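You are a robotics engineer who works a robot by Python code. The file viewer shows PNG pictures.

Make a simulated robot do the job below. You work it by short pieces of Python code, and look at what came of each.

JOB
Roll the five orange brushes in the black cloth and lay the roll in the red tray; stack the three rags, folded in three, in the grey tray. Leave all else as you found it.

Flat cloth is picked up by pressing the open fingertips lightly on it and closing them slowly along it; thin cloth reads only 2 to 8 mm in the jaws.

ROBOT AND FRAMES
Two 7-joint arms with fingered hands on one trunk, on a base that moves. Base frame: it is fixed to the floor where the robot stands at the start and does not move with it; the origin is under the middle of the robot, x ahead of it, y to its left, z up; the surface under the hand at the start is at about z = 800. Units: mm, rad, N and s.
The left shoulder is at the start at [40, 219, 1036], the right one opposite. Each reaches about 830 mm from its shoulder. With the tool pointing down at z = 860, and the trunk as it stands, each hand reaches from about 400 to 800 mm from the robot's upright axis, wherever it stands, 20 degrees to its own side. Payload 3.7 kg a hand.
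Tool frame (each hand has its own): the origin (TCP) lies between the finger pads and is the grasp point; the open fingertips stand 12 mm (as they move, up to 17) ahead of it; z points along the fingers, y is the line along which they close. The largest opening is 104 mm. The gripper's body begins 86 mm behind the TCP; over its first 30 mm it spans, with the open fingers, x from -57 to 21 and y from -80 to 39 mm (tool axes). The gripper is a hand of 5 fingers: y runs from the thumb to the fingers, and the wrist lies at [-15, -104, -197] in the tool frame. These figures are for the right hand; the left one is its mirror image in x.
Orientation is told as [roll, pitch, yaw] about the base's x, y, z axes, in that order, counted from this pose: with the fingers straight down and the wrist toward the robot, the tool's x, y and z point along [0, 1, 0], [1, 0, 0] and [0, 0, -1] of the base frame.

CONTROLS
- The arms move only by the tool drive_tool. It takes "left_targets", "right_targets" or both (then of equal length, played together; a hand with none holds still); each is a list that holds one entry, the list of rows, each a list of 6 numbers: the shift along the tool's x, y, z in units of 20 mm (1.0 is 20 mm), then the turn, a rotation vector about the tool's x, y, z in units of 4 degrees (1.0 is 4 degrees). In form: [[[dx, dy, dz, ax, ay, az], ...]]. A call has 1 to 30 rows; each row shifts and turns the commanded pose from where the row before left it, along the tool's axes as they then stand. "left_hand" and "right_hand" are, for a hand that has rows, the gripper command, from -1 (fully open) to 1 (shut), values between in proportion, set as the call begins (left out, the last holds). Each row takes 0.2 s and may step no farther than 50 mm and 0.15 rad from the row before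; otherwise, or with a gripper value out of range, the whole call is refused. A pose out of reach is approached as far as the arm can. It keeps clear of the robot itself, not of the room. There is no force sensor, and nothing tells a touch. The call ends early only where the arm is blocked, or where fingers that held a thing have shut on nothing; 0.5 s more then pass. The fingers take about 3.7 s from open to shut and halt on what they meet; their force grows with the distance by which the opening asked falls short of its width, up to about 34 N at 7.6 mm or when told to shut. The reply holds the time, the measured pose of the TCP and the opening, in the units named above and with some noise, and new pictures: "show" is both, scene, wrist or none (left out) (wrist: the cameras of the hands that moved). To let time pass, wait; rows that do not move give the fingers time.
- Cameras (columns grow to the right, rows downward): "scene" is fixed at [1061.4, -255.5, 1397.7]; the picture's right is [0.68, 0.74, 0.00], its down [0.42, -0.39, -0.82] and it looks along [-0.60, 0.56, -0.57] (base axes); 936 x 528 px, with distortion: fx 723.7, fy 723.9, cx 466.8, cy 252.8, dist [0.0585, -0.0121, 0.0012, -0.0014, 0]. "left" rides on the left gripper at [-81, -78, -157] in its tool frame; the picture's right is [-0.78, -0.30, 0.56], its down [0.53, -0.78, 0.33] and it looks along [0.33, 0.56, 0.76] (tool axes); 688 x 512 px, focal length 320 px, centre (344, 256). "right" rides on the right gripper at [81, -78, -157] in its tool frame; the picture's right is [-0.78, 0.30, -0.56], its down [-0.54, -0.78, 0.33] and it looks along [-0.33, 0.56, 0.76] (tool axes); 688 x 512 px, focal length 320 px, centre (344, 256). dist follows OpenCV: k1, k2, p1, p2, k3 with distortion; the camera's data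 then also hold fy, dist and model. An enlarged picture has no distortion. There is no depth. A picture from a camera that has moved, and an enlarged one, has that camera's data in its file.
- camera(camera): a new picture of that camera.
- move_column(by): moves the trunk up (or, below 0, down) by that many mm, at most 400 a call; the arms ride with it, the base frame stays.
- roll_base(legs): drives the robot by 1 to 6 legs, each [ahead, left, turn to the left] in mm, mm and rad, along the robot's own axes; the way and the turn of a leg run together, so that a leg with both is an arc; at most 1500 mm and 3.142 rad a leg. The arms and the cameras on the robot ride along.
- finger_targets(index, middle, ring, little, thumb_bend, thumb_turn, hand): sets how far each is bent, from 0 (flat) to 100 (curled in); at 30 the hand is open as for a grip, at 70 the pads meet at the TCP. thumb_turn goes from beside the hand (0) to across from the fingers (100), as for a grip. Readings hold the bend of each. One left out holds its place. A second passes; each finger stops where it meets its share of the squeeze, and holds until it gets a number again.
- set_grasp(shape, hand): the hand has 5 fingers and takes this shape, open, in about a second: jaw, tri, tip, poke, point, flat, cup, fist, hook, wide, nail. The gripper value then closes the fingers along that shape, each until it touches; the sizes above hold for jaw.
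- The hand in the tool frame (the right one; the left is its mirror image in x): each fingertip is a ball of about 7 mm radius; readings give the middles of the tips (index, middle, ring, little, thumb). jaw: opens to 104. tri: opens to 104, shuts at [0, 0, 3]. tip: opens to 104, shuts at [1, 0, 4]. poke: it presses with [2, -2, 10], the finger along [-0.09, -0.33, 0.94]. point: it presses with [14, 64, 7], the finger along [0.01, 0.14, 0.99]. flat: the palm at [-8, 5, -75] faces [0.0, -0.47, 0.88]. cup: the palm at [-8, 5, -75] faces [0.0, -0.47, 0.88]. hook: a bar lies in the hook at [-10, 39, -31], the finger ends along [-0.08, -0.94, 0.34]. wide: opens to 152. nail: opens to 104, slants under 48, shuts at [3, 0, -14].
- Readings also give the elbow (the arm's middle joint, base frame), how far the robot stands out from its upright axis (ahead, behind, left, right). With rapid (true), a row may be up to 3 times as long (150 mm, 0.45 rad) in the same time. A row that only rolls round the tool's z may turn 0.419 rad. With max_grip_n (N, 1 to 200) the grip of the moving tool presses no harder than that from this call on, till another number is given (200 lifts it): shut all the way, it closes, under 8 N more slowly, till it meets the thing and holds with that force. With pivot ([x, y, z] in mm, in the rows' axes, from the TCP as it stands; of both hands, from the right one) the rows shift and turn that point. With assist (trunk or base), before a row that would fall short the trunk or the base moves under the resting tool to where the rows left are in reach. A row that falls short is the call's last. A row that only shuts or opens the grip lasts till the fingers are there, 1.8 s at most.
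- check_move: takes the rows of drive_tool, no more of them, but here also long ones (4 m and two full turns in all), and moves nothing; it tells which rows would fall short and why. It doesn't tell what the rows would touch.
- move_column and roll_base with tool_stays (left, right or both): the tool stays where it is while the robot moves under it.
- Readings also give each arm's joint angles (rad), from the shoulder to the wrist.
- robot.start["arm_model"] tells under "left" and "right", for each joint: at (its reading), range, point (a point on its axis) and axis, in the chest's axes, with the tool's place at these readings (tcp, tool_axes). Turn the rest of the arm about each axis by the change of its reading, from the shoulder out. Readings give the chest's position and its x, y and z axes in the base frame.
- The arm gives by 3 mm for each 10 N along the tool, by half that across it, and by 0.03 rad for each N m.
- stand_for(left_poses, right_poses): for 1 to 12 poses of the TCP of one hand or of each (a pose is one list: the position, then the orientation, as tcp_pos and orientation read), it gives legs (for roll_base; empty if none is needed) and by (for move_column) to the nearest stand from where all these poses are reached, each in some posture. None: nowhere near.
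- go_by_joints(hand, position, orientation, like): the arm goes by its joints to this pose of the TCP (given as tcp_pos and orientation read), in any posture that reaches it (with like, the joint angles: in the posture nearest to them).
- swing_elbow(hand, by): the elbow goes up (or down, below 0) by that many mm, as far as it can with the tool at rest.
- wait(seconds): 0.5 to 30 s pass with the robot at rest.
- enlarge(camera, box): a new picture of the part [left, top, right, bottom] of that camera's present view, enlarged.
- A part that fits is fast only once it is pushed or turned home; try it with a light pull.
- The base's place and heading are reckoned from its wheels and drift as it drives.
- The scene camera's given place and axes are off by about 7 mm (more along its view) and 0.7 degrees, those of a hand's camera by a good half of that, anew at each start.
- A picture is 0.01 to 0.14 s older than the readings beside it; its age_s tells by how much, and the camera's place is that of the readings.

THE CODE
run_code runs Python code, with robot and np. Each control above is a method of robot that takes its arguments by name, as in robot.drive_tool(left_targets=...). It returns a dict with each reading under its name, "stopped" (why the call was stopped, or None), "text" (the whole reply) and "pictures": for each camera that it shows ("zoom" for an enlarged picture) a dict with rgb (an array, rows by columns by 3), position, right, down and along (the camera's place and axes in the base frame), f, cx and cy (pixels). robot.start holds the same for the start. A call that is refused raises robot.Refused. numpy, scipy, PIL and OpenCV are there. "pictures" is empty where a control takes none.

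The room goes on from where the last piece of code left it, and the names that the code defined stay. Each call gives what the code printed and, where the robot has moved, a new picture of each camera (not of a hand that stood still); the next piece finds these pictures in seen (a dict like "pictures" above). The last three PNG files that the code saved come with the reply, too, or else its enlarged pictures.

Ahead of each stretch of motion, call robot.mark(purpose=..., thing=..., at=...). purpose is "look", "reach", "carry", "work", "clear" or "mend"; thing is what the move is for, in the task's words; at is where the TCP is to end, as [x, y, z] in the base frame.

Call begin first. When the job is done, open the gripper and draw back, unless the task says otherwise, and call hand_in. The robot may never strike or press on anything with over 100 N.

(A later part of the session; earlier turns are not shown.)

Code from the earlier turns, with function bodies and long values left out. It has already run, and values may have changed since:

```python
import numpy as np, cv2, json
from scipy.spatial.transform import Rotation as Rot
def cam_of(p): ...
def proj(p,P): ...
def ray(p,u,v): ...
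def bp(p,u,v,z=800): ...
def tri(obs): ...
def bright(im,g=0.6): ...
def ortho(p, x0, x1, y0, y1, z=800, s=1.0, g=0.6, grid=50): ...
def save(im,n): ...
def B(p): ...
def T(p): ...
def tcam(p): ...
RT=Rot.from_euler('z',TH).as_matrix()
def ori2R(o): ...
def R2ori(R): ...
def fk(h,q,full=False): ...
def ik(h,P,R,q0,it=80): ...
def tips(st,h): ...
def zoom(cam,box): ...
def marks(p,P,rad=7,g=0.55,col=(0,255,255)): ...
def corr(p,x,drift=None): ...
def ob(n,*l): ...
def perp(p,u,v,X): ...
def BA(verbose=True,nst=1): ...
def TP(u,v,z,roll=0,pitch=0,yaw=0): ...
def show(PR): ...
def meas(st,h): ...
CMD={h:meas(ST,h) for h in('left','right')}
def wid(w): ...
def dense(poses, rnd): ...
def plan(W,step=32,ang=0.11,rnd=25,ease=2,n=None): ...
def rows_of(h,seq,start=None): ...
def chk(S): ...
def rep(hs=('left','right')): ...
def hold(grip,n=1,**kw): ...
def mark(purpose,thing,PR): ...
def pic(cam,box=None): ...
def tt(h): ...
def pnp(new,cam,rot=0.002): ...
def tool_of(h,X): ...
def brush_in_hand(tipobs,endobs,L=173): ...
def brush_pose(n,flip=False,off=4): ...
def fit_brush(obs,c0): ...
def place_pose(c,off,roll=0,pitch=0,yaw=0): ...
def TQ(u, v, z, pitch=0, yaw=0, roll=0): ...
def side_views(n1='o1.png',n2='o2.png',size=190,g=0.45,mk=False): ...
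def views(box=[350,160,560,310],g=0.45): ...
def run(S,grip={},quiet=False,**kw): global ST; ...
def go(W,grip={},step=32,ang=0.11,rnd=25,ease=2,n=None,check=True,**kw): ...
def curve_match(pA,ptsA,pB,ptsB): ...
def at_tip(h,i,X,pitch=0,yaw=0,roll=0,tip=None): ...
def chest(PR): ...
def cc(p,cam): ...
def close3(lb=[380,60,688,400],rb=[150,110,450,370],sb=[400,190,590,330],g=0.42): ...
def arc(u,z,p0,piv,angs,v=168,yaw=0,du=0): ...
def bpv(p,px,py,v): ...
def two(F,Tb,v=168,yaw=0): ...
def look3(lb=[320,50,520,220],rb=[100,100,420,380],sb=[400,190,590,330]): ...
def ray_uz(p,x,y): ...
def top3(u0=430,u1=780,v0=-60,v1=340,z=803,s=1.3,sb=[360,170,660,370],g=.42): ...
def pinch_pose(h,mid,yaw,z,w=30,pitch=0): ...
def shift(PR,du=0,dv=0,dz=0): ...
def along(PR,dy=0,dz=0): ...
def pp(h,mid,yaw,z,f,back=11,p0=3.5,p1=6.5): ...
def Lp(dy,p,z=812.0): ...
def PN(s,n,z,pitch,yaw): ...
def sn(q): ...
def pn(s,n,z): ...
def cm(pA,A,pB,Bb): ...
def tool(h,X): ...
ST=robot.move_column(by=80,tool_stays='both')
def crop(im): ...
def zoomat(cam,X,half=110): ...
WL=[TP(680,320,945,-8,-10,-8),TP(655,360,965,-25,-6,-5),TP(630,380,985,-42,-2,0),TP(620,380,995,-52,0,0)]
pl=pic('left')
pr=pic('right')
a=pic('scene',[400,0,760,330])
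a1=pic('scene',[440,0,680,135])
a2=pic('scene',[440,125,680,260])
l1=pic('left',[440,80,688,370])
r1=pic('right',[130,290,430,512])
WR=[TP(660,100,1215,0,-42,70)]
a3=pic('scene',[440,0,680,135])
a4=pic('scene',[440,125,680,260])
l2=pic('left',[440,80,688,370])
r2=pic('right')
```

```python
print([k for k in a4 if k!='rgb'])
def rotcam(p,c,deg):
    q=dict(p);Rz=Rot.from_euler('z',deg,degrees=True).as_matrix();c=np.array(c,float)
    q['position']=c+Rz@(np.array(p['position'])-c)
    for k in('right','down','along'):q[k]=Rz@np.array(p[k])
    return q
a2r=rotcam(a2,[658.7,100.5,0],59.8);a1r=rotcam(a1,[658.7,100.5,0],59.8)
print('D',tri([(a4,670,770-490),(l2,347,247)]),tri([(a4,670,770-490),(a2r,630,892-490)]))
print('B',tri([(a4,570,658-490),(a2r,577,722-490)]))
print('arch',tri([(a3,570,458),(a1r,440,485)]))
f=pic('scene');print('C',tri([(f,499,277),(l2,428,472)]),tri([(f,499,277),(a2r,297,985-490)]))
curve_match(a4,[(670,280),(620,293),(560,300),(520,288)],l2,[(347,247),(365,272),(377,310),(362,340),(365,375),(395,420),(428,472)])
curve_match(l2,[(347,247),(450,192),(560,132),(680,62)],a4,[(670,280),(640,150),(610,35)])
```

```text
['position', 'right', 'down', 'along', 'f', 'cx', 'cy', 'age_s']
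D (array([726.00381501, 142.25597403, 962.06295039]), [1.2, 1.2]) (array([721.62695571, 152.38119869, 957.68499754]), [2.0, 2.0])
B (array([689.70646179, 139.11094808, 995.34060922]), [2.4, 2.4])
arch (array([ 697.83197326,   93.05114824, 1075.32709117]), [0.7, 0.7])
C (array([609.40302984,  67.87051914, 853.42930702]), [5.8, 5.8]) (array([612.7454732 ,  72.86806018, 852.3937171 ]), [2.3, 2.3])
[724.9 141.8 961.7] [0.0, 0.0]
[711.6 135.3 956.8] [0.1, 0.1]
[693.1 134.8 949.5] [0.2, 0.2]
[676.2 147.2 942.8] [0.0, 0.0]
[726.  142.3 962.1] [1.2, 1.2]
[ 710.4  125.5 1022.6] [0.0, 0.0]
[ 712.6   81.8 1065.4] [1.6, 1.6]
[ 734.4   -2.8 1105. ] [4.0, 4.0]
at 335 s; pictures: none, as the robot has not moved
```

```python
print(np.round(robot.start['arm_model']['left']['range'],2).tolist());print(np.round(robot.start['arm_model']['right']['range'],2).tolist())
r_=ik('right',*chest(CMD['right']),ST['right_joint angles']);print(r_)
def tR(PR): return RT.T@PR[1]
def frame(P,y,z):
    y=np.array(y,float);y/=np.linalg.norm(y);z=np.array(z,float);z=z-y*(z@y);z/=np.linalg.norm(z)
    return (B(P),RT@np.column_stack([np.cross(y,z),y,z]))
print(np.round(tR(frame([0,0,0],[1,0,0],[0,0,-1])),2),np.round(tR(TP(0,0,0)),2))
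```

```text
[[-1.15, 2.97], [-0.4, 2.57], [-2.57, 2.57], [0.03, 2.51], [-2.86, 2.86], [-2.01, 2.01], [-3.0, 3.0]]
[[-1.15, 2.97], [-0.4, 2.57], [-2.57, 2.57], [0.03, 2.51], [-2.86, 2.86], [-2.01, 2.01], [-3.0, 3.0]]
(array([ 2.37718149,  0.65695915, -2.51212496,  1.58516446, -2.42611276,
       -0.68868163, -1.83275942]), np.float64(7.774942683628373e-05))
[[-0.  1.  0.]
 [ 1. -0.  0.]
 [ 0.  0. -1.]] [[-0.  1.  0.]
 [ 1. -0.  0.]
 [ 0.  0. -1.]]
at 335 s; pictures: none, as the robot has not moved
```

```python
RNG=np.array(robot.start['arm_model']['left']['range'])
def track(h,poses,q0=None):
    q=np.array(ST[h+'_joint angles'] if q0 is None else q0,float);worst=0;mg=9
    for P in poses:
        q,e=ik(h,*chest(P),q);worst=max(worst,e);mg=min(mg,np.min(np.minimum(q-RNG[:,0],RNG[:,1]-q)))
    return q,worst,mg
def Rz(d): return Rot.from_euler('z',d,degrees=True).as_matrix()
H0=np.array([658.7,100.3,1215.4]);Dc=np.array([725,143,961.]);ea=np.array([-.25,-.26,.93]);eb=np.array([-.92,-.2,-.35]);en=np.array([.277,-.943,-.189])
def leftpose(H,dyaw,slant,back=0):
    X=Dc+21*ea+13*eb;z=np.cos(np.radians(slant))*eb-np.sin(np.radians(slant))*ea
    X=X-back*z
    return frame(np.array(H)+Rz(dyaw)@(X-H0),Rz(dyaw)@en,Rz(dyaw)@z)
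for H in ([520,100,1215],[560,180,1225],[600,100,1215],[600,200,1225]):
  for dy in (0,25,50):
    pr_=TP(*H,0,-42,70+dy);qr,er,mr=track('right',plan({'right':[pr_]})['right'])
    out=[]
    for sl in (0,25):
        ql,el,ml=track('left',plan({'left':[leftpose(H,dy,sl,50),leftpose(H,dy,sl)]})['left']);out.append((round(el,3),round(ml,2)))
    print(H,dy,'R',round(er,3),round(mr,2),'L',out)
```

```text
[520, 100, 1215] 0 R 0.0 0.03 L [(np.float64(0.045), np.float64(0.03)), (np.float64(0.001), np.float64(0.52))]
[520, 100, 1215] 25 R 0.0 0.03 L [(np.float64(0.001), np.float64(0.33)), (np.float64(0.001), np.float64(0.64))]
[520, 100, 1215] 50 R 0.001 0.05 L [(np.float64(0.001), np.float64(0.55)), (np.float64(0.001), np.float64(0.52))]
[560, 180, 1225] 0 R 0.001 0.06 L [(np.float64(0.118), np.float64(0.03)), (np.float64(0.001), np.float64(0.35))]
[560, 180, 1225] 25 R 0.0 0.06 L [(np.float64(0.001), np.float64(0.27)), (np.float64(0.001), np.float64(0.56))]
[560, 180, 1225] 50 R 0.001 0.06 L [(np.float64(0.001), np.float64(0.35)), (np.float64(0.001), np.float64(0.65))]
[600, 100, 1215] 0 R 0.001 0.03 L [(np.float64(0.273), np.float64(0.03)), (np.float64(0.128), np.float64(0.03))]
[600, 100, 1215] 25 R 0.001 0.05 L [(np.float64(0.001), np.float64(0.3)), (np.float64(0.001), np.float64(0.57))]
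[600, 100, 1215] 50 R 0.001 0.05 L [(np.float64(0.001), np.float64(0.45)), (np.float64(0.001), np.float64(0.65))]
[600, 200, 1225] 0 R 0.001 0.06 L [(np.float64(0.232), np.float64(0.03)), (np.float64(0.082), np.float64(0.03))]
[600, 200, 1225] 25 R 0.001 0.06 L [(np.float64(0.001), np.float64(0.27)), (np.float64(0.001), np.float64(0.53))]
[600, 200, 1225] 50 R 0.001 0.06 L [(np.float64(0.001), np.float64(0.3)), (np.float64(0.001), np.float64(0.66))]
at 335 s; pictures: none, as the robot has not moved
```

```python
H=[600,140,1220];dy=45
pre=leftpose(H,dy,20,75);fin=leftpose(H,dy,20);print(show(pre),show(fin))
WR=[TP(*H,0,-42,70+dy)]
S=plan({'left':[pre],'right':WR},ang=.07,ease=3);print(len(S['left']),chk(S)['text'].split('\n')[0][:500])
print(chk(plan({'left':[pre,fin],'right':WR*2}))['text'].split('\n')[0][:500])
```

```text
[646.3, 245.8, 1029.1, -49.6, 10.9, -28.6] [610.2, 199.2, 980.6, -49.6, 10.9, -28.6]
15 every row is in reach
every row is in reach
at 335 s; pictures: scene
```

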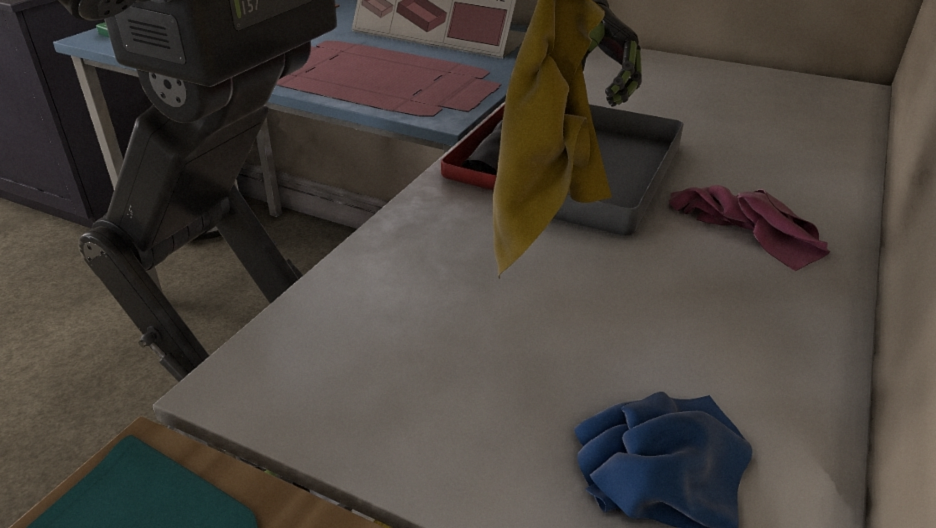

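```python
mark('reach','corner of the yellow rag',fin)
go({'left':[pre],'right':[TP(*H,0,-42,70+dy)]},{'left':30},ang=.07,ease=3)
ST=robot.wait(seconds=1)
l3=pic('left');a5=pic('scene',[420,0,700,280])
save(bright(l3['rgb'],.55),'o1.png');save(bright(a5['rgb'],.5),'o2.png');print(tt('left').round())
```

```text
left t 339.0 at [645.5, 246.1, 1029.0, -49.7, 11.0, -28.3] err [-0.8  0.3 -0.1] w 30.7 q [1.52, 0.74, -1.6, 1.42, 2.26, -0.88, 0.28]
right t 339.0 at [598.3, 140.4, 1219.1, 0.0, -42.1, 115.1] err [-1.7  0.4 -0.9] w 0.0 q [2.09, 0.38, -2.32, 1.05, -2.65, -1.56, -1.74]
[[ 661.  230. 1028.]
 [ 664.  240. 1014.]
 [ 670.  252. 1004.]
 [ 679.  269. 1000.]
 [ 623.  255. 1031.]]
at 341 s; pictures: scene, right, left, o1.png, o2.png
```

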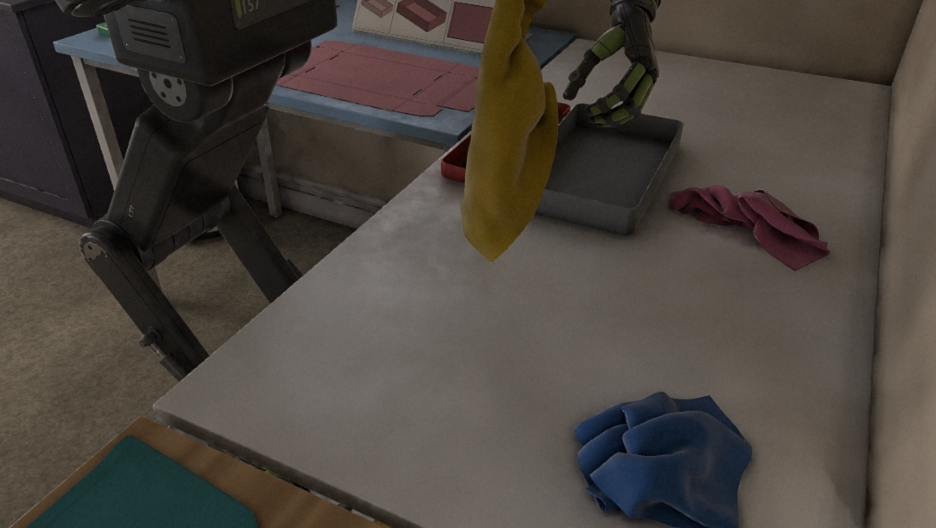

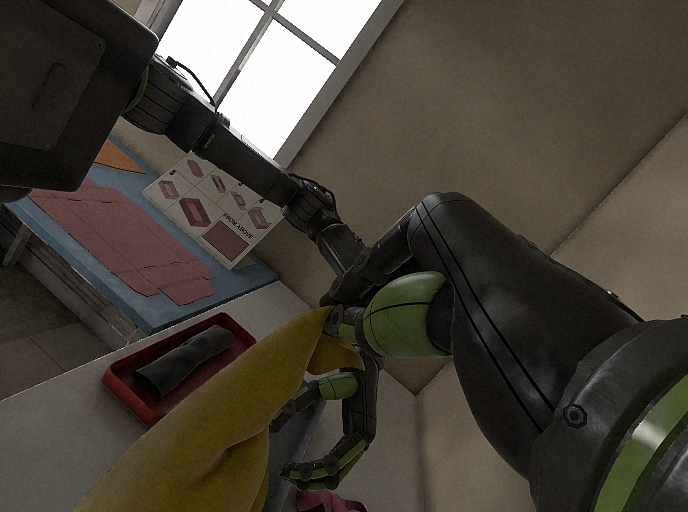

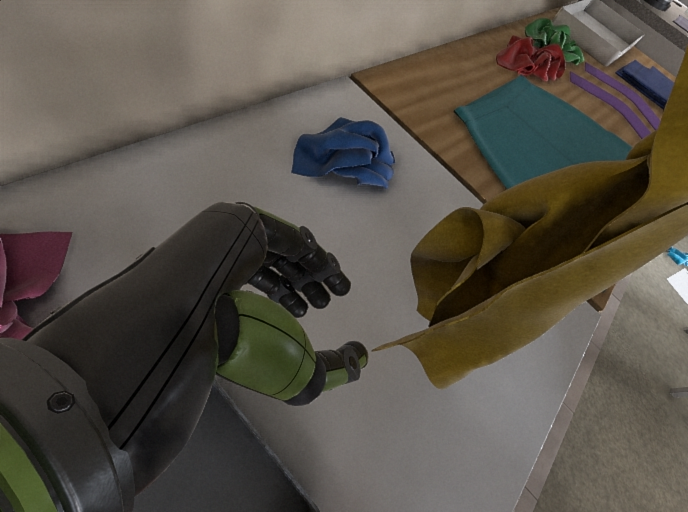

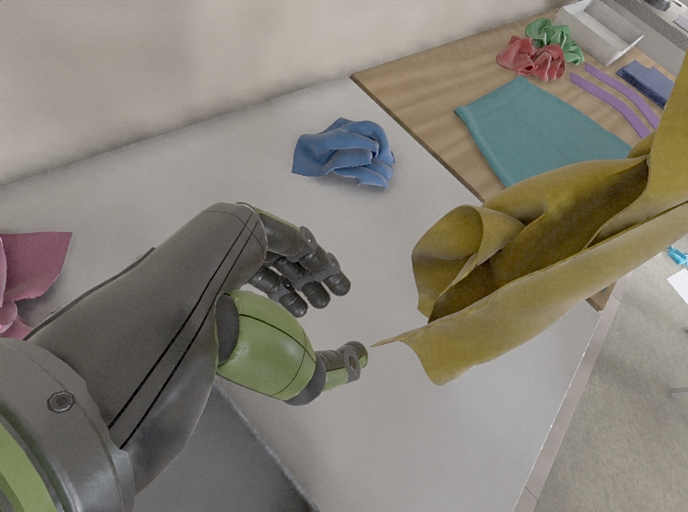

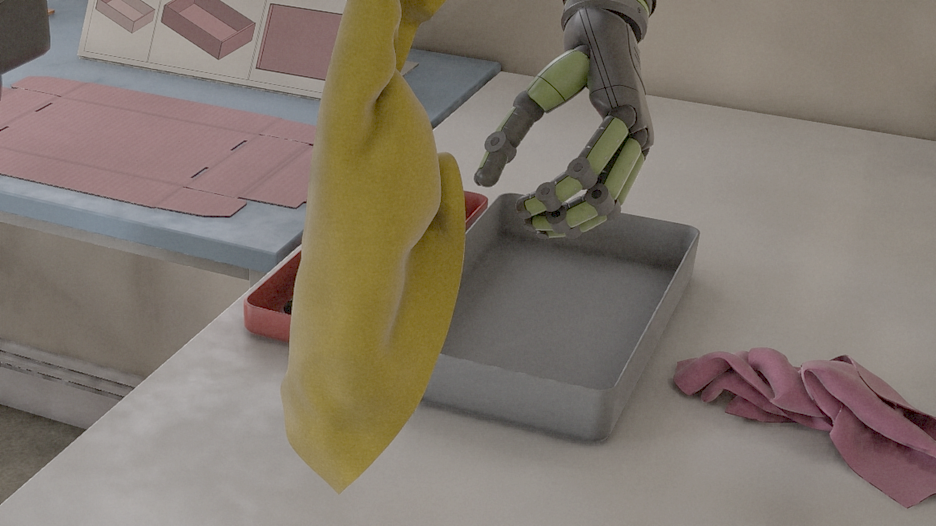

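```python
Hm=T(meas(ST,'right')[0])
def now(X): return Hm+Rz(dy+.2)@(np.array(X,float)-H0)
pts=np.array([now(Dc),now(Dc+30*ea),now(Dc+60*ea),now(Dc+35*eb),now([690,139,995])]);print(pts.round(),proj(l3,pts).round())
z5=pic('left',[330,200,560,400]);save(marks(z5,pts,g=.55),'o1.png')
l2r=rotcam(l2,[658.7,100.3,0],dy+.2);l2r['position']=l2r['position']+(Hm-H0)
a4r=rotcam(a4,[658.7,100.3,0],dy+.2);a4r['position']=a4r['position']+(Hm-H0)
print(tri([(l3,371,346),(l2r,347,247)]),tri([(l3,371,346),(a4r,670,280)]))
for i in range(3):
    p=pic('left');m=(p['rgb'][...,0].astype(int)-p['rgb'][...,2]>25)[335:360,366:420];print(np.argwhere(m)[np.argmin(np.argwhere(m)[:,1])]+[335,366])
```

```text
[[ 615.  217.  965.]
 [ 615.  207.  993.]
 [ 615.  196. 1021.]
 [ 597.  190.  953.]
 [ 593.  190.  999.]] [[368. 351.]
 [391. 333.]
 [417. 311.]
 [399. 349.]
 [429. 339.]]
(array([616.23906771, 216.67632513, 967.37695297]), [2.3, 2.3]) (array([616.80121163, 214.83857148, 967.1700051 ]), [0.9, 0.9])
[349 374]
[349 374]
[350 373]
at 341 s; pictures: o1.png
```

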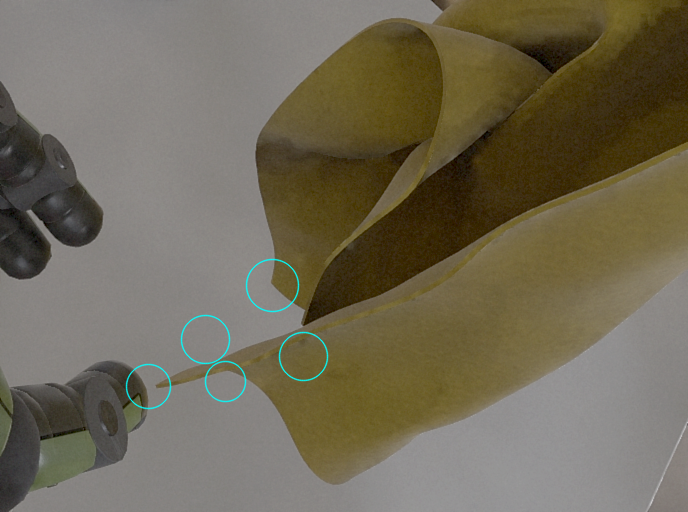

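```python
E=curve_match(z5,[(158,385),(230,356),(300,328),(400,292),(500,230)],l2r,[(347,247),(450,192),(560,132),(680,62)])
E2=curve_match(z5,[(158,385),(230,356),(300,328)],a4r,[(670,280),(640,150),(610,35),(590,-50)])
F=curve_match(z5,[(200,374),(235,371),(275,410),(305,465),(335,484)],l2r,[(347,247),(365,272),(377,310),(362,340),(365,375),(395,420)])
print('B',tri([(z5,304,324),(a4r,570,658-490)]))
```

```text
[613.4 217.9 971. ] [0.5, 0.5]
[ 607.9  209.  1000.3] [0.5, 0.5]
[ 603.4  201.6 1025.2] [0.1, 0.1]
[ 597.3  193.5 1053.3] [0.1, 0.1]
[ 596.4  184.1 1079.7] [0.3, 0.3]
[613.3 216.3 968.3] [0.2, 0.2]
[607.9 207.8 998.7] [0.3, 0.3]
[ 603.2  200.7 1023.8] [0.0, 0.0]
[605.5 198.6 959.7] [0.1, 0.1]
[589.4 155.8 901.2] [0.0, 0.0]
[570.6 161.5 914.7] [0.1, 0.1]
[563.  192.3 960.6] [0.0, 0.0]
[544.6 176.2 937.5] [0.1, 0.1]
B (array([ 600.21442007,  185.21044534, 1001.99869867]), [1.2, 1.2])
at 341 s; pictures: none, as the robot has not moved
```

```python
X=np.array([605,200.5,987.5]);Rl=CMD['left'][1];zt=tR(CMD['left'])[:,2]
G=(B(X),Rl)
go({'left':[(B(X-45*zt),Rl),G]},step=18,ease=1,rnd=10)
z6=pic('left',[280,220,480,400]);save(bright(z6['rgb'],.55),'o1.png')
run({'left':[G]*6},{'left':0},max_grip_n=20)
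z7=pic('left',[280,220,480,400]);save(np.hstack([bright(z6['rgb'],.55),bright(z7['rgb'],.55)]),'o1.png')
```

```text
left t 342.3 at [603.7, 201.2, 987.9, -49.6, 11.0, -28.3] err [-1.3  0.7  0.4] w 30.7 q [1.48, 0.73, -1.68, 1.61, 2.14, -0.67, 0.42]
left t 345.4 at [604.6, 200.8, 987.8, -49.7, 11.0, -28.3] err [-0.4  0.3  0.3] w 0.0 q [1.48, 0.72, -1.68, 1.6, 2.14, -0.67, 0.42]
at 346 s; pictures: scene, left, o1.png
```

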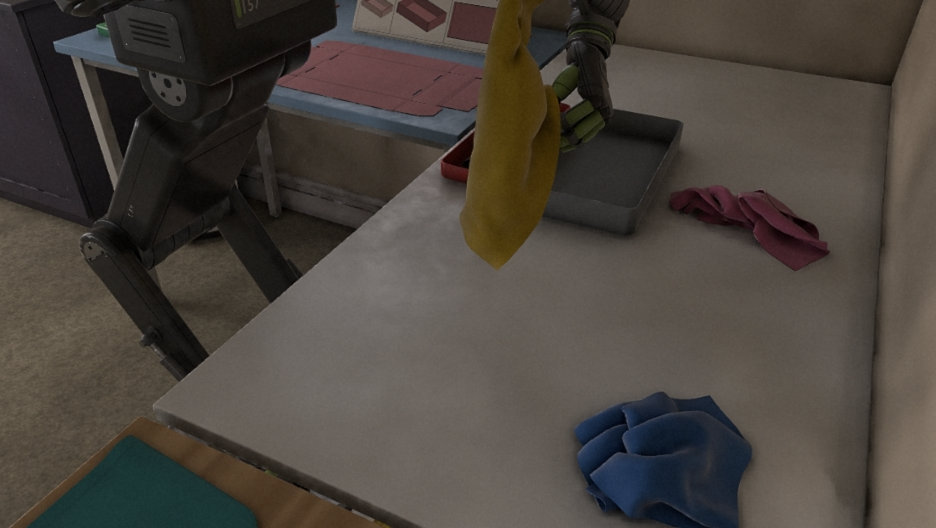

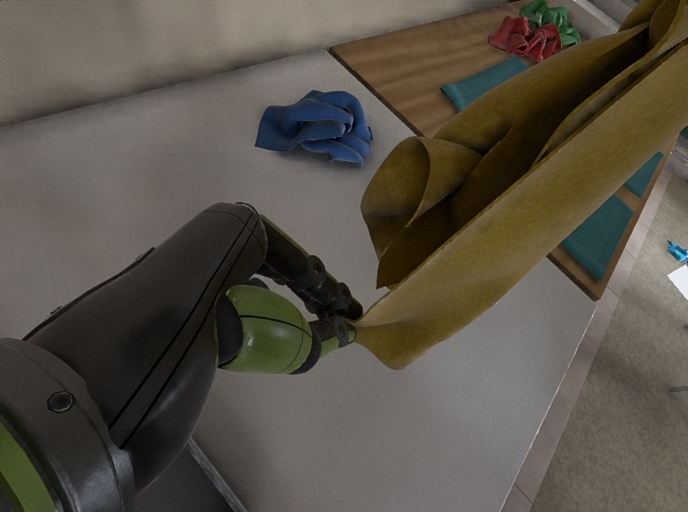

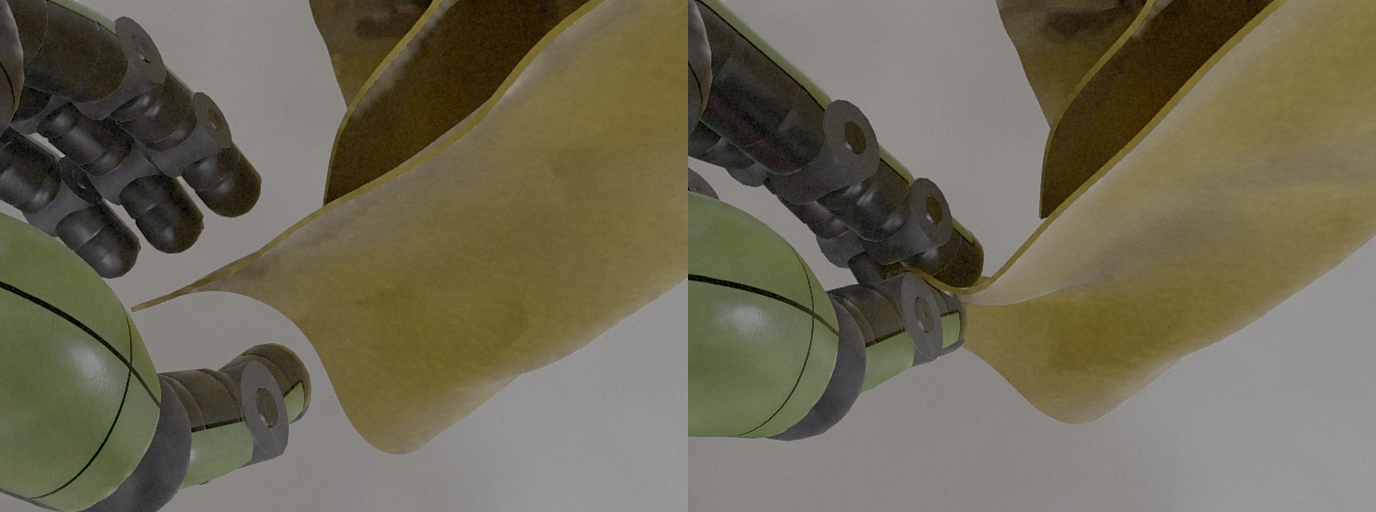

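```python
from scipy.spatial.transform import Slerp
def spread(C1,sep,RL1,RR1,n=6,az=90):
    L0_,R0_=T(CMD['left'][0]),T(CMD['right'][0]);C0=(L0_+R0_)/2;d0=L0_-R0_;s0=np.linalg.norm(d0);d0/=s0
    d1=np.array([np.cos(np.radians(az)),np.sin(np.radians(az)),0]);om=np.arccos(d0@d1)
    sl=Slerp([0,1],Rot.from_matrix([CMD['left'][1],RL1]));sr=Slerp([0,1],Rot.from_matrix([CMD['right'][1],RR1]))
    WL=[];WR=[]
    for f in np.arange(1,n+1)/n:
        d=(np.sin((1-f)*om)*d0+np.sin(f*om)*d1)/np.sin(om);s=s0+(sep-s0)*f-8*np.sin(np.pi*f);C=C0+(np.array(C1)-C0)*f
        WL.append((B(C+d*s/2),sl(f).as_matrix()));WR.append((B(C-d*s/2),sr(f).as_matrix()))
    return WL,WR
WL,WR=spread([610,130,1135],238,TQ(0,0,0,-20,-10)[1],TQ(0,0,0,-20,12)[1])
S=plan({'left':WL,'right':WR},step=25,ang=.1,ease=3);print(len(S['left']),chk(S)['text'].split('\n')[0][:500])
print(track('right',S['right']),track('left',S['left']))
```

```text
22 right hand would fall short: row 11, 12, 13, 14, 15, 16, 17, 18, 19 (row 11: joint 3, 5 at its end (1 is at the shoulder); short by 5.0 mm and 0.052 rad; another posture of the arm reaches the last pose; with assist the robot looks for a place from which the rows are in reach)
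(array([ 2.57682129,  0.77128863, -2.41566148,  2.24036709, -2.17284878,
        0.81564976, -1.64442497]), np.float64(0.34698551026589136), np.float64(0.029999999999999805)) (array([ 2.21993366,  0.60747335, -1.95843827,  2.17515431,  0.97105561,
       -1.18227851,  1.57922091]), np.float64(0.0009946447497636043), np.float64(0.3381156854644467))
at 351 s; pictures: scene
```

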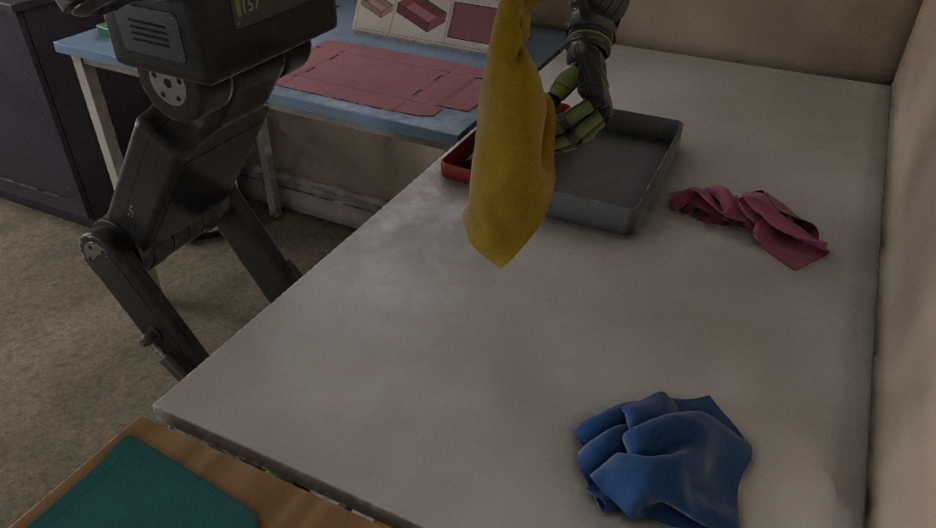

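```python
def tryW(WL,WR,**k):
    S=plan({'left':WL,'right':WR},**k);return S,chk(S)['text'].split('\n')[0][:170]
for C1,pit in (([660,170,1140],-20),([680,190,1140],-30),([660,170,1130],-5),([620,200,1130],-5),([690,200,1150],-40)):
    WL,WR=spread(C1,238,TQ(0,0,0,pit,-10)[1],TQ(0,0,0,pit,12)[1])
    S,t=tryW(WL,WR,step=25,ang=.1,ease=3);print(C1,pit,t,np.round(track('right',S['right'])[0],2),track('right',S['right'])[1].round(3))
```

```text
[660, 170, 1140] -20 right hand would fall short: row 13, 14, 15, 16, 17, 18, 19 (row 13: joint 3, 5 at its end (1 is at the shoulder); short by 7.0 mm and 0.087 rad; another posture of the a [ 2.48  0.57 -2.37  2.03 -2.12  0.75 -1.61] 0.312
[680, 190, 1140] -30 every row is in reach [ 2.39  0.53 -2.34  2.06 -2.46  0.87 -1.36] 0.001
[660, 170, 1130] -5 right hand would fall short: row 11, 12, 13, 14, 15, 16, 17, 18, 19, 20 (row 11: joint 3, 5 at its end (1 is at the shoulder); short by 3.0 mm and 0.035 rad; another post [ 2.56  0.4  -2.53  1.82 -1.42  0.57 -2.11] 0.426
[620, 200, 1130] -5 right hand would fall short: row 12, 13, 14, 15, 16, 17, 18, 19, 20 (row 12: joint 3, 5 at its end (1 is at the shoulder); short by 6.0 mm and 0.087 rad; another posture  [ 2.65  0.32 -2.54  1.96 -1.48  0.55 -1.91] 0.387
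[690, 200, 1150] -40 every row is in reach [ 2.01  0.67 -1.94  2.09 -2.73  1.16 -1.55] 0.001
at 353 s; pictures: scene
```

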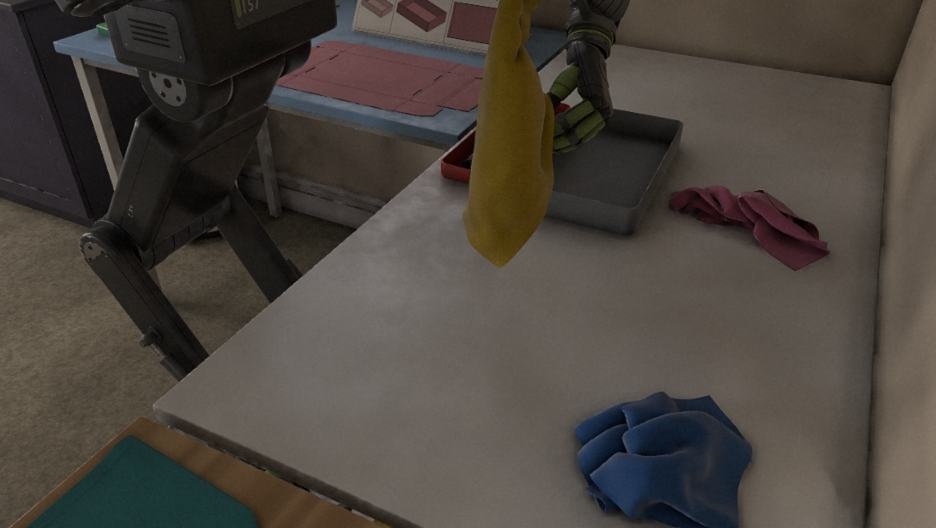

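```python
WL,WR=spread([690,185,1160],238,TQ(0,0,0,-40,-10)[1],TQ(0,0,0,-40,12)[1])
mark('work','spread the yellow rag',WR[-1])
go({'left':WL,'right':WR},step=25,ang=.1,ease=3)
pl=pic('left');pr=pic('right');a=pic('scene',[420,0,780,300])
save(np.hstack([bright(pl['rgb'],.55),bright(pr['rgb'],.5)]),'o1.png');save(bright(a['rgb'],.55),'o2.png')
```

```text
left t 358.0 at [689.6, 305.2, 1159.7, 7.9, -39.4, -12.6] err [-0.4  1.2 -0.3] w 0.0 q [2.0, 0.8, -1.89, 2.12, 0.43, -1.14, 1.53]
right t 358.0 at [688.5, 65.9, 1160.1, -9.9, -39.0, 15.4] err [-1.5 -0.1  0.1] w 0.0 q [2.02, 0.74, -1.92, 2.11, -2.7, 1.13, -1.6]
at 359 s; pictures: scene, right, left, o1.png, o2.png
```

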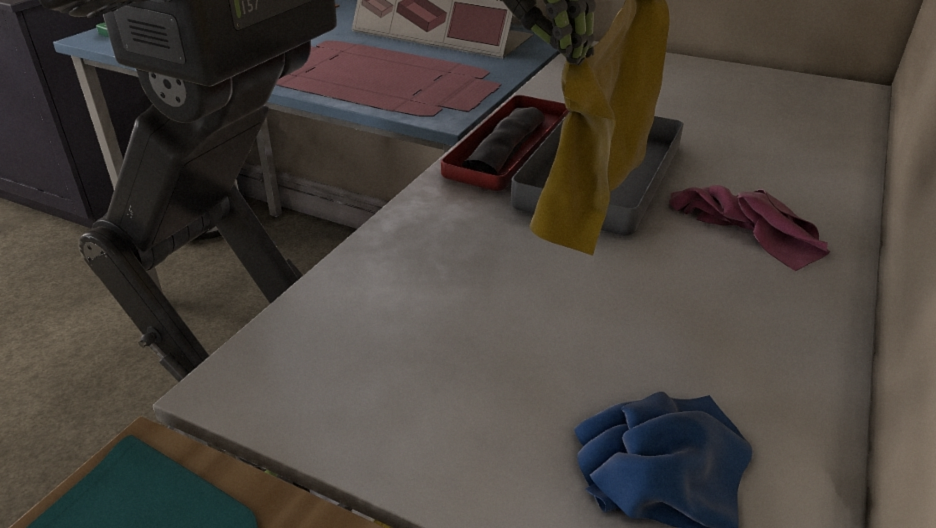

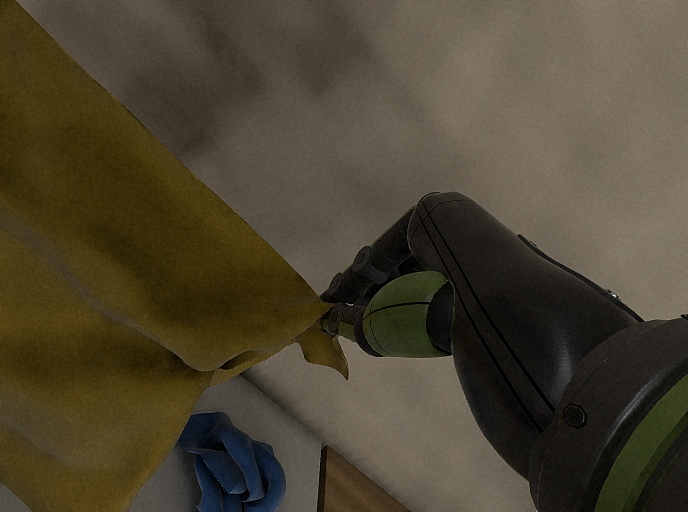

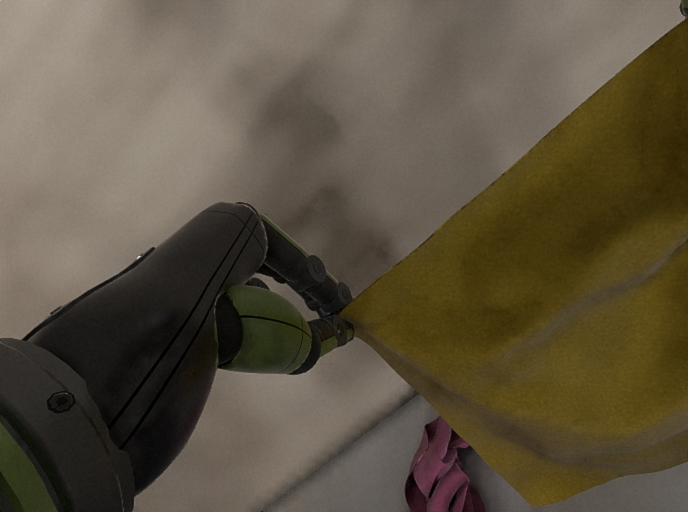

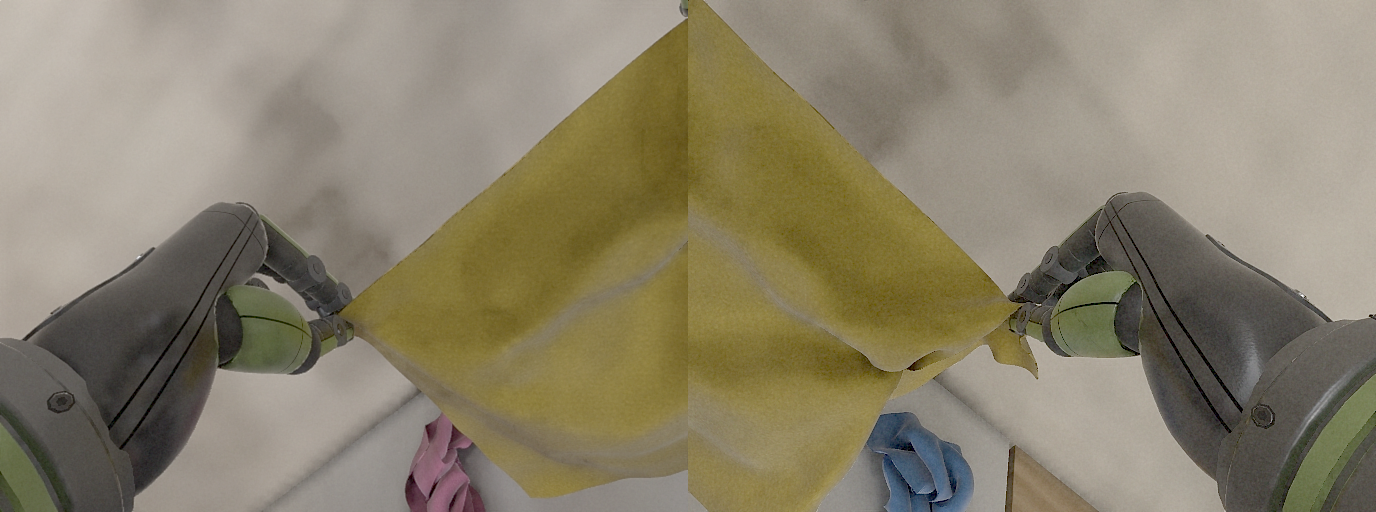

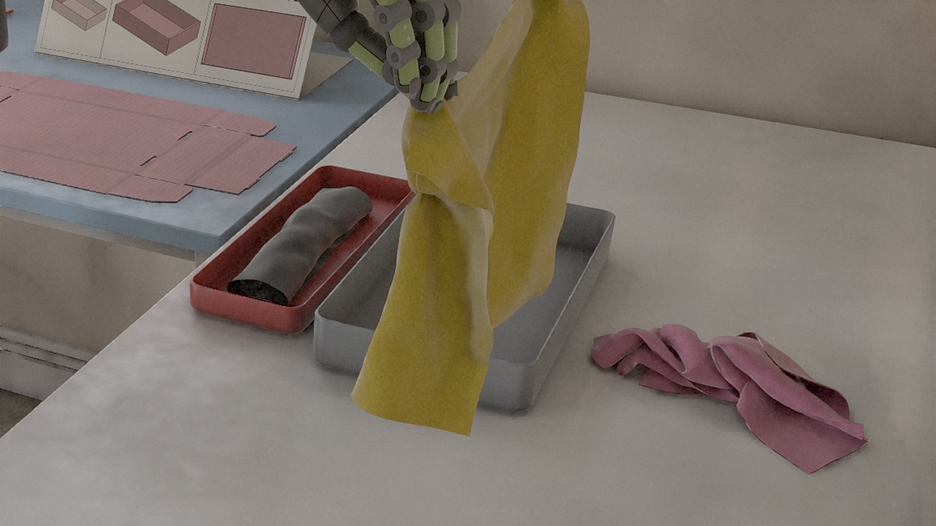

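```python
print('top edge');E=curve_match(pl,[(400,266),(480,192),(560,122),(640,57),(680,25)],pr,[(12,0),(60,45),(120,103),(180,163),(240,220),(300,280),(322,303)])
print('BL',tri([(pl,532,498),(a,548,288)]))
print('BR rays',[bpv(a,470,435,v).round().tolist() for v in (20,50,80,110)],[bpv(a,353,400,v).round().tolist() for v in (20,50,80,110)])
print('bottom via left',[bp(pl,x,y,z).round().tolist() for z in (880,900) for x,y in((532,498),(600,485),(686,470))])
z1=pic('scene',[510,30,680,270]);save(bright(z1['rgb'],.55),'o1.png');z2=pic('right',[150,270,400,460]);save(bright(z2['rgb'],.5),'o2.png')
print('K3',tri([(pr,348,378),(a,420,192)]))
```

```text
top edge
[ 162.3  189.3 1346.8] [0.0, 0.0]
[ 620.1  215.4 1185.8] [0.1, 0.1]
[ 604.8  194.2 1191. ] [0.2, 0.2]
[ 584.7  188.  1197.4] [0.0, 0.0]
[ 603.2  165.3 1190.3] [0.0, 0.0]
BL (array([719.64376274, 319.89168135, 920.36068198]), [0.9, 0.9])
BR rays [[751.0, 20.0, 969.0], [743.0, 50.0, 948.0], [735.0, 80.0, 928.0], [728.0, 110.0, 907.0]] [[675.0, 20.0, 971.0], [664.0, 50.0, 951.0], [652.0, 80.0, 930.0], [641.0, 110.0, 910.0]]
bottom via left [[746.0, 331.0, 880.0], [728.0, 273.0, 880.0], [710.0, 214.0, 880.0], [732.0, 325.0, 900.0], [716.0, 270.0, 900.0], [699.0, 216.0, 900.0]]
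K3 (array([ 708.80815827,   15.77953969, 1118.74576455]), [3.0, 3.0])
at 362 s; pictures: o1.png, o2.png
```

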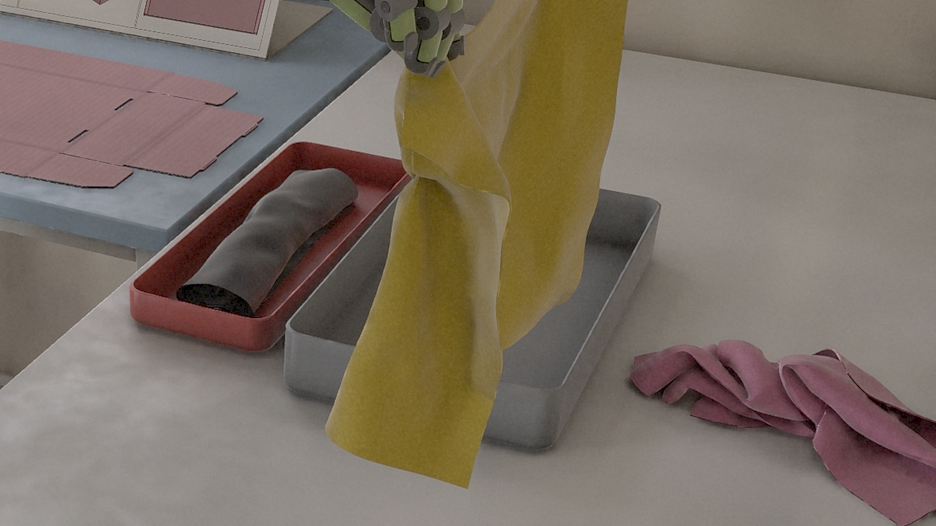

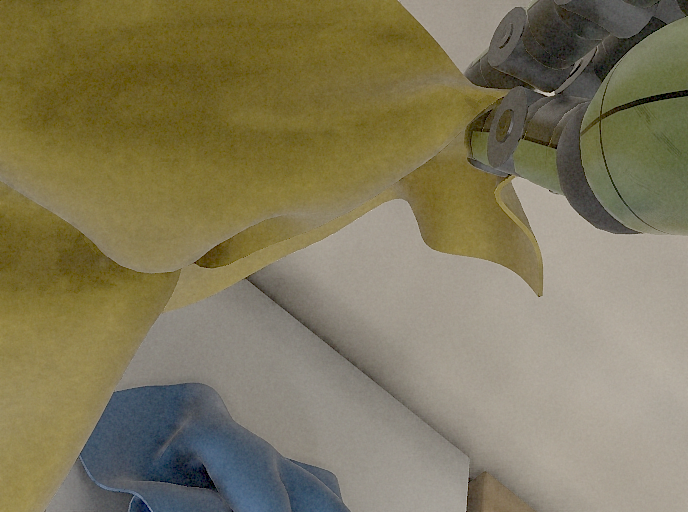

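```python
WL=[TP(670,270,1195,3,-41,-25),TP(650,245,1222,0,-42,-45),TP(620,222,1228,0,-42,-85),TP(605,215,1228,0,-42,-110)]
WR=[TP(675,85,1110,5,-30,12),TP(655,90,1075,20,-20,8)]
S1=plan({'left':WL[:2],'right':WR},step=22,ang=.08,ease=2);print(len(S1['left']),chk(S1)['text'].split('\n')[0][:300])
print([round(float(np.linalg.norm(l_[0]-r_[0]))) for l_,r_ in zip(S1['left'],S1['right'])])
WRb=[TP(610,20,1030,38,-8,4),TP(570,-30,995,52,0,0)]
S=plan({'left':WL,'right':WR+WRb},step=40,ang=.14);print(len(S['left']),chk(S)['text'].split('\n')[0][:300])
```

```text
11 every row is in reach
[233, 225, 215, 207, 204, 204, 205, 207, 210, 212, 214]
15 every row is in reach
at 362 s; pictures: scene
```

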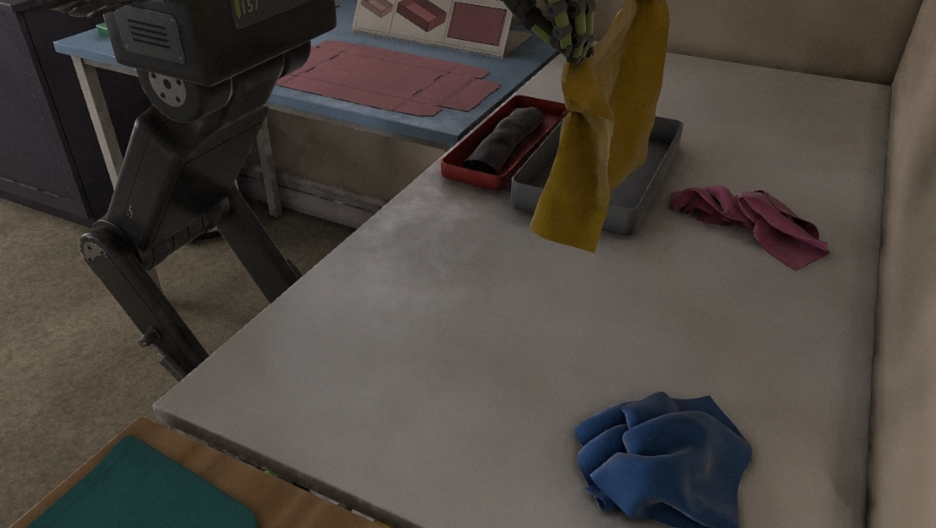

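```python
mark('work','yellow rag',WL[1])
run(S1)
mark('reach','corner of the yellow rag',WRb[1])
P_=CMD['right']
go({'left':[TP(648,243,1224,0,-42,-46),TP(640,235,1228,0,-42,-52),TP(630,225,1228,0,-42,-60)],'right':[shift(P_,-6,-8,0),WRb[0],WRb[1]]},{'right':32},step=18,ang=.07,ease=3)
ST=robot.wait(seconds=1)
def hang_views(box=[440,0,740,300]):
    pl=pic('left');pr=pic('right');x0,y0,x1,y1=box
    a=pic('scene',[x0,0,x0+270,152]);b=pic('scene',[x0,152,x0+270,304])
    save(np.vstack([bright(a['rgb'],.5),bright(b['rgb'],.5)]),'o1.png');save(np.hstack([bright(pl['rgb'],.55),bright(pr['rgb'],.5)]),'o2.png');return pl,pr,a,b
pl,pr,a1,a2=hang_views([420,0,0,0])
```

```text
left t 364.4 at [650.2, 246.9, 1222.4, -0.2, -42.1, -44.7] err [0.2 1.9 0.4] w 0.0 q [2.25, 0.91, -2.06, 2.0, 0.87, -0.21, 1.11]
right t 364.4 at [653.8, 90.0, 1075.1, 19.9, -20.0, 8.0] err [-1.2  0.   0.1] w 0.0 q [1.87, 0.86, -1.88, 2.06, -2.41, 0.74, -1.54]
left t 368.7 at [630.1, 226.7, 1228.1, -0.3, -42.0, -59.7] err [0.1 1.7 0.1] w 0.0 q [2.47, 0.76, -2.41, 1.88, 0.84, 0.28, 1.23]
right t 368.7 at [569.5, -29.7, 995.2, 51.8, -0.3, 0.2] err [-0.5  0.3  0.2] w 32.5 q [1.69, 1.39, -2.02, 2.04, -1.18, 0.24, -2.6]
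at 371 s; pictures: scene, right, left, o1.png, o2.png
```

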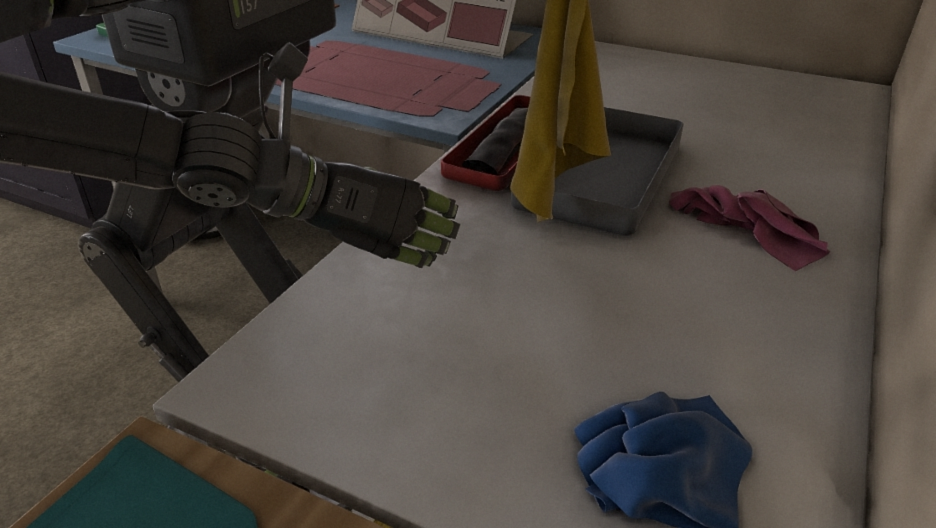

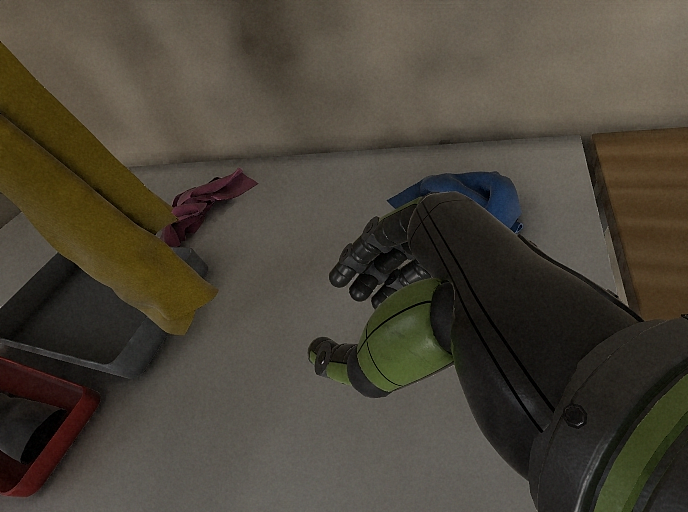

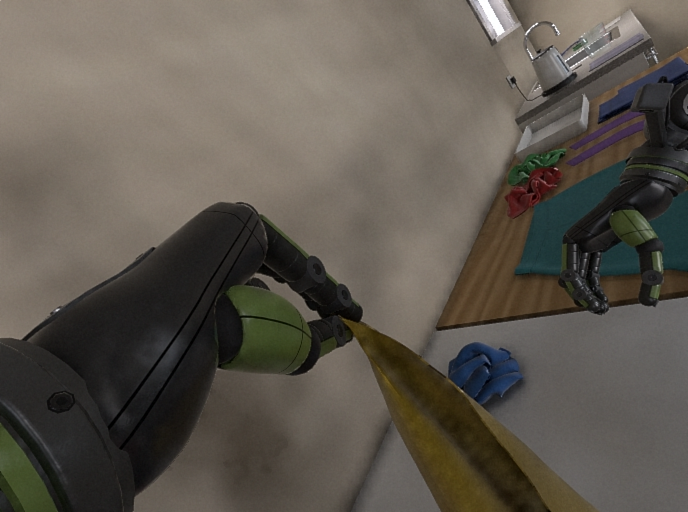

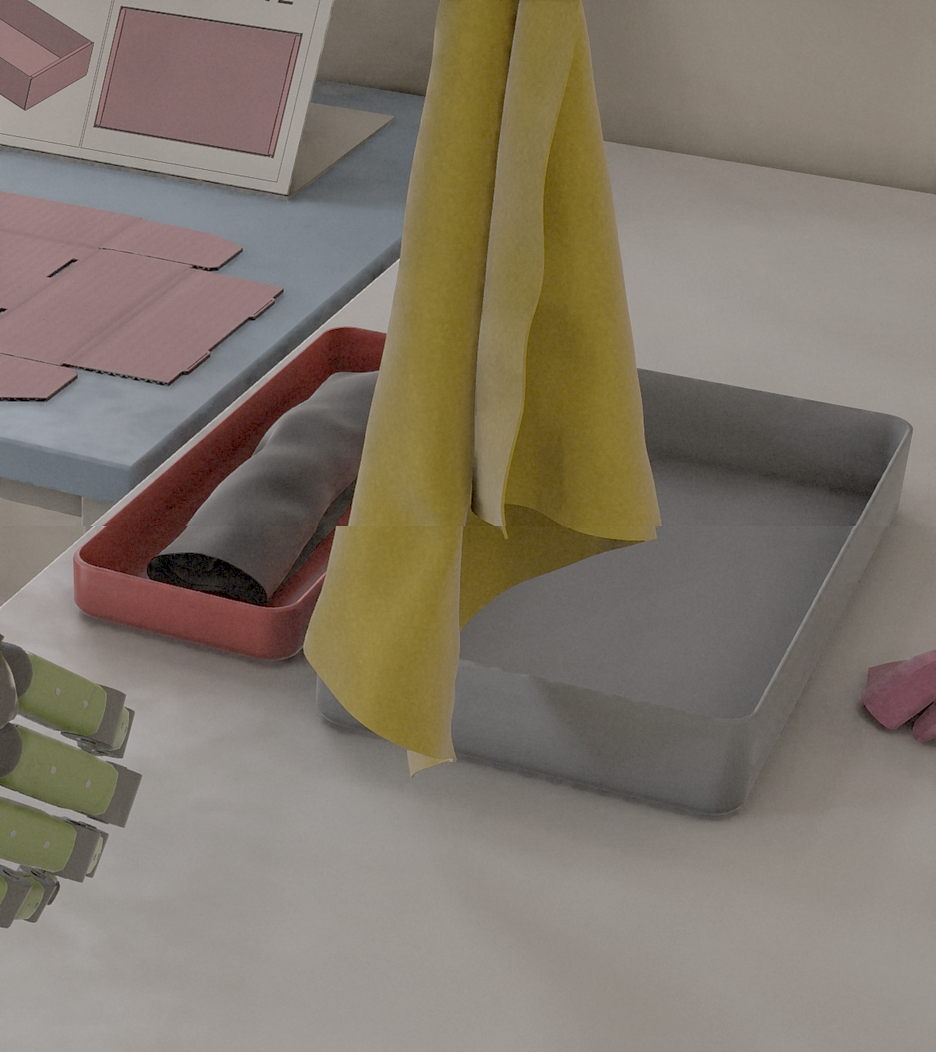

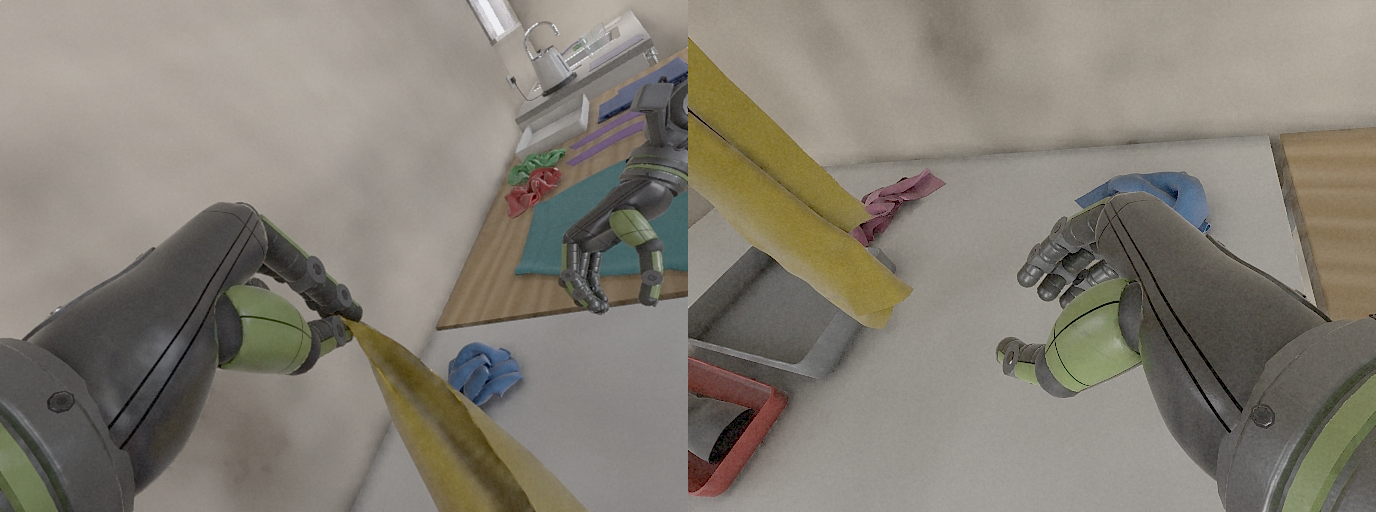

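```python
ST=robot.wait(seconds=2)
a=pic('scene',[480,70,640,230]);r=pic('right',[60,120,300,350])
save(bright(a['rgb'],.5),'o1.png');save(bright(r['rgb'],.5),'o2.png')
```

```text
at 376 s; pictures: scene, o1.png, o2.png
```

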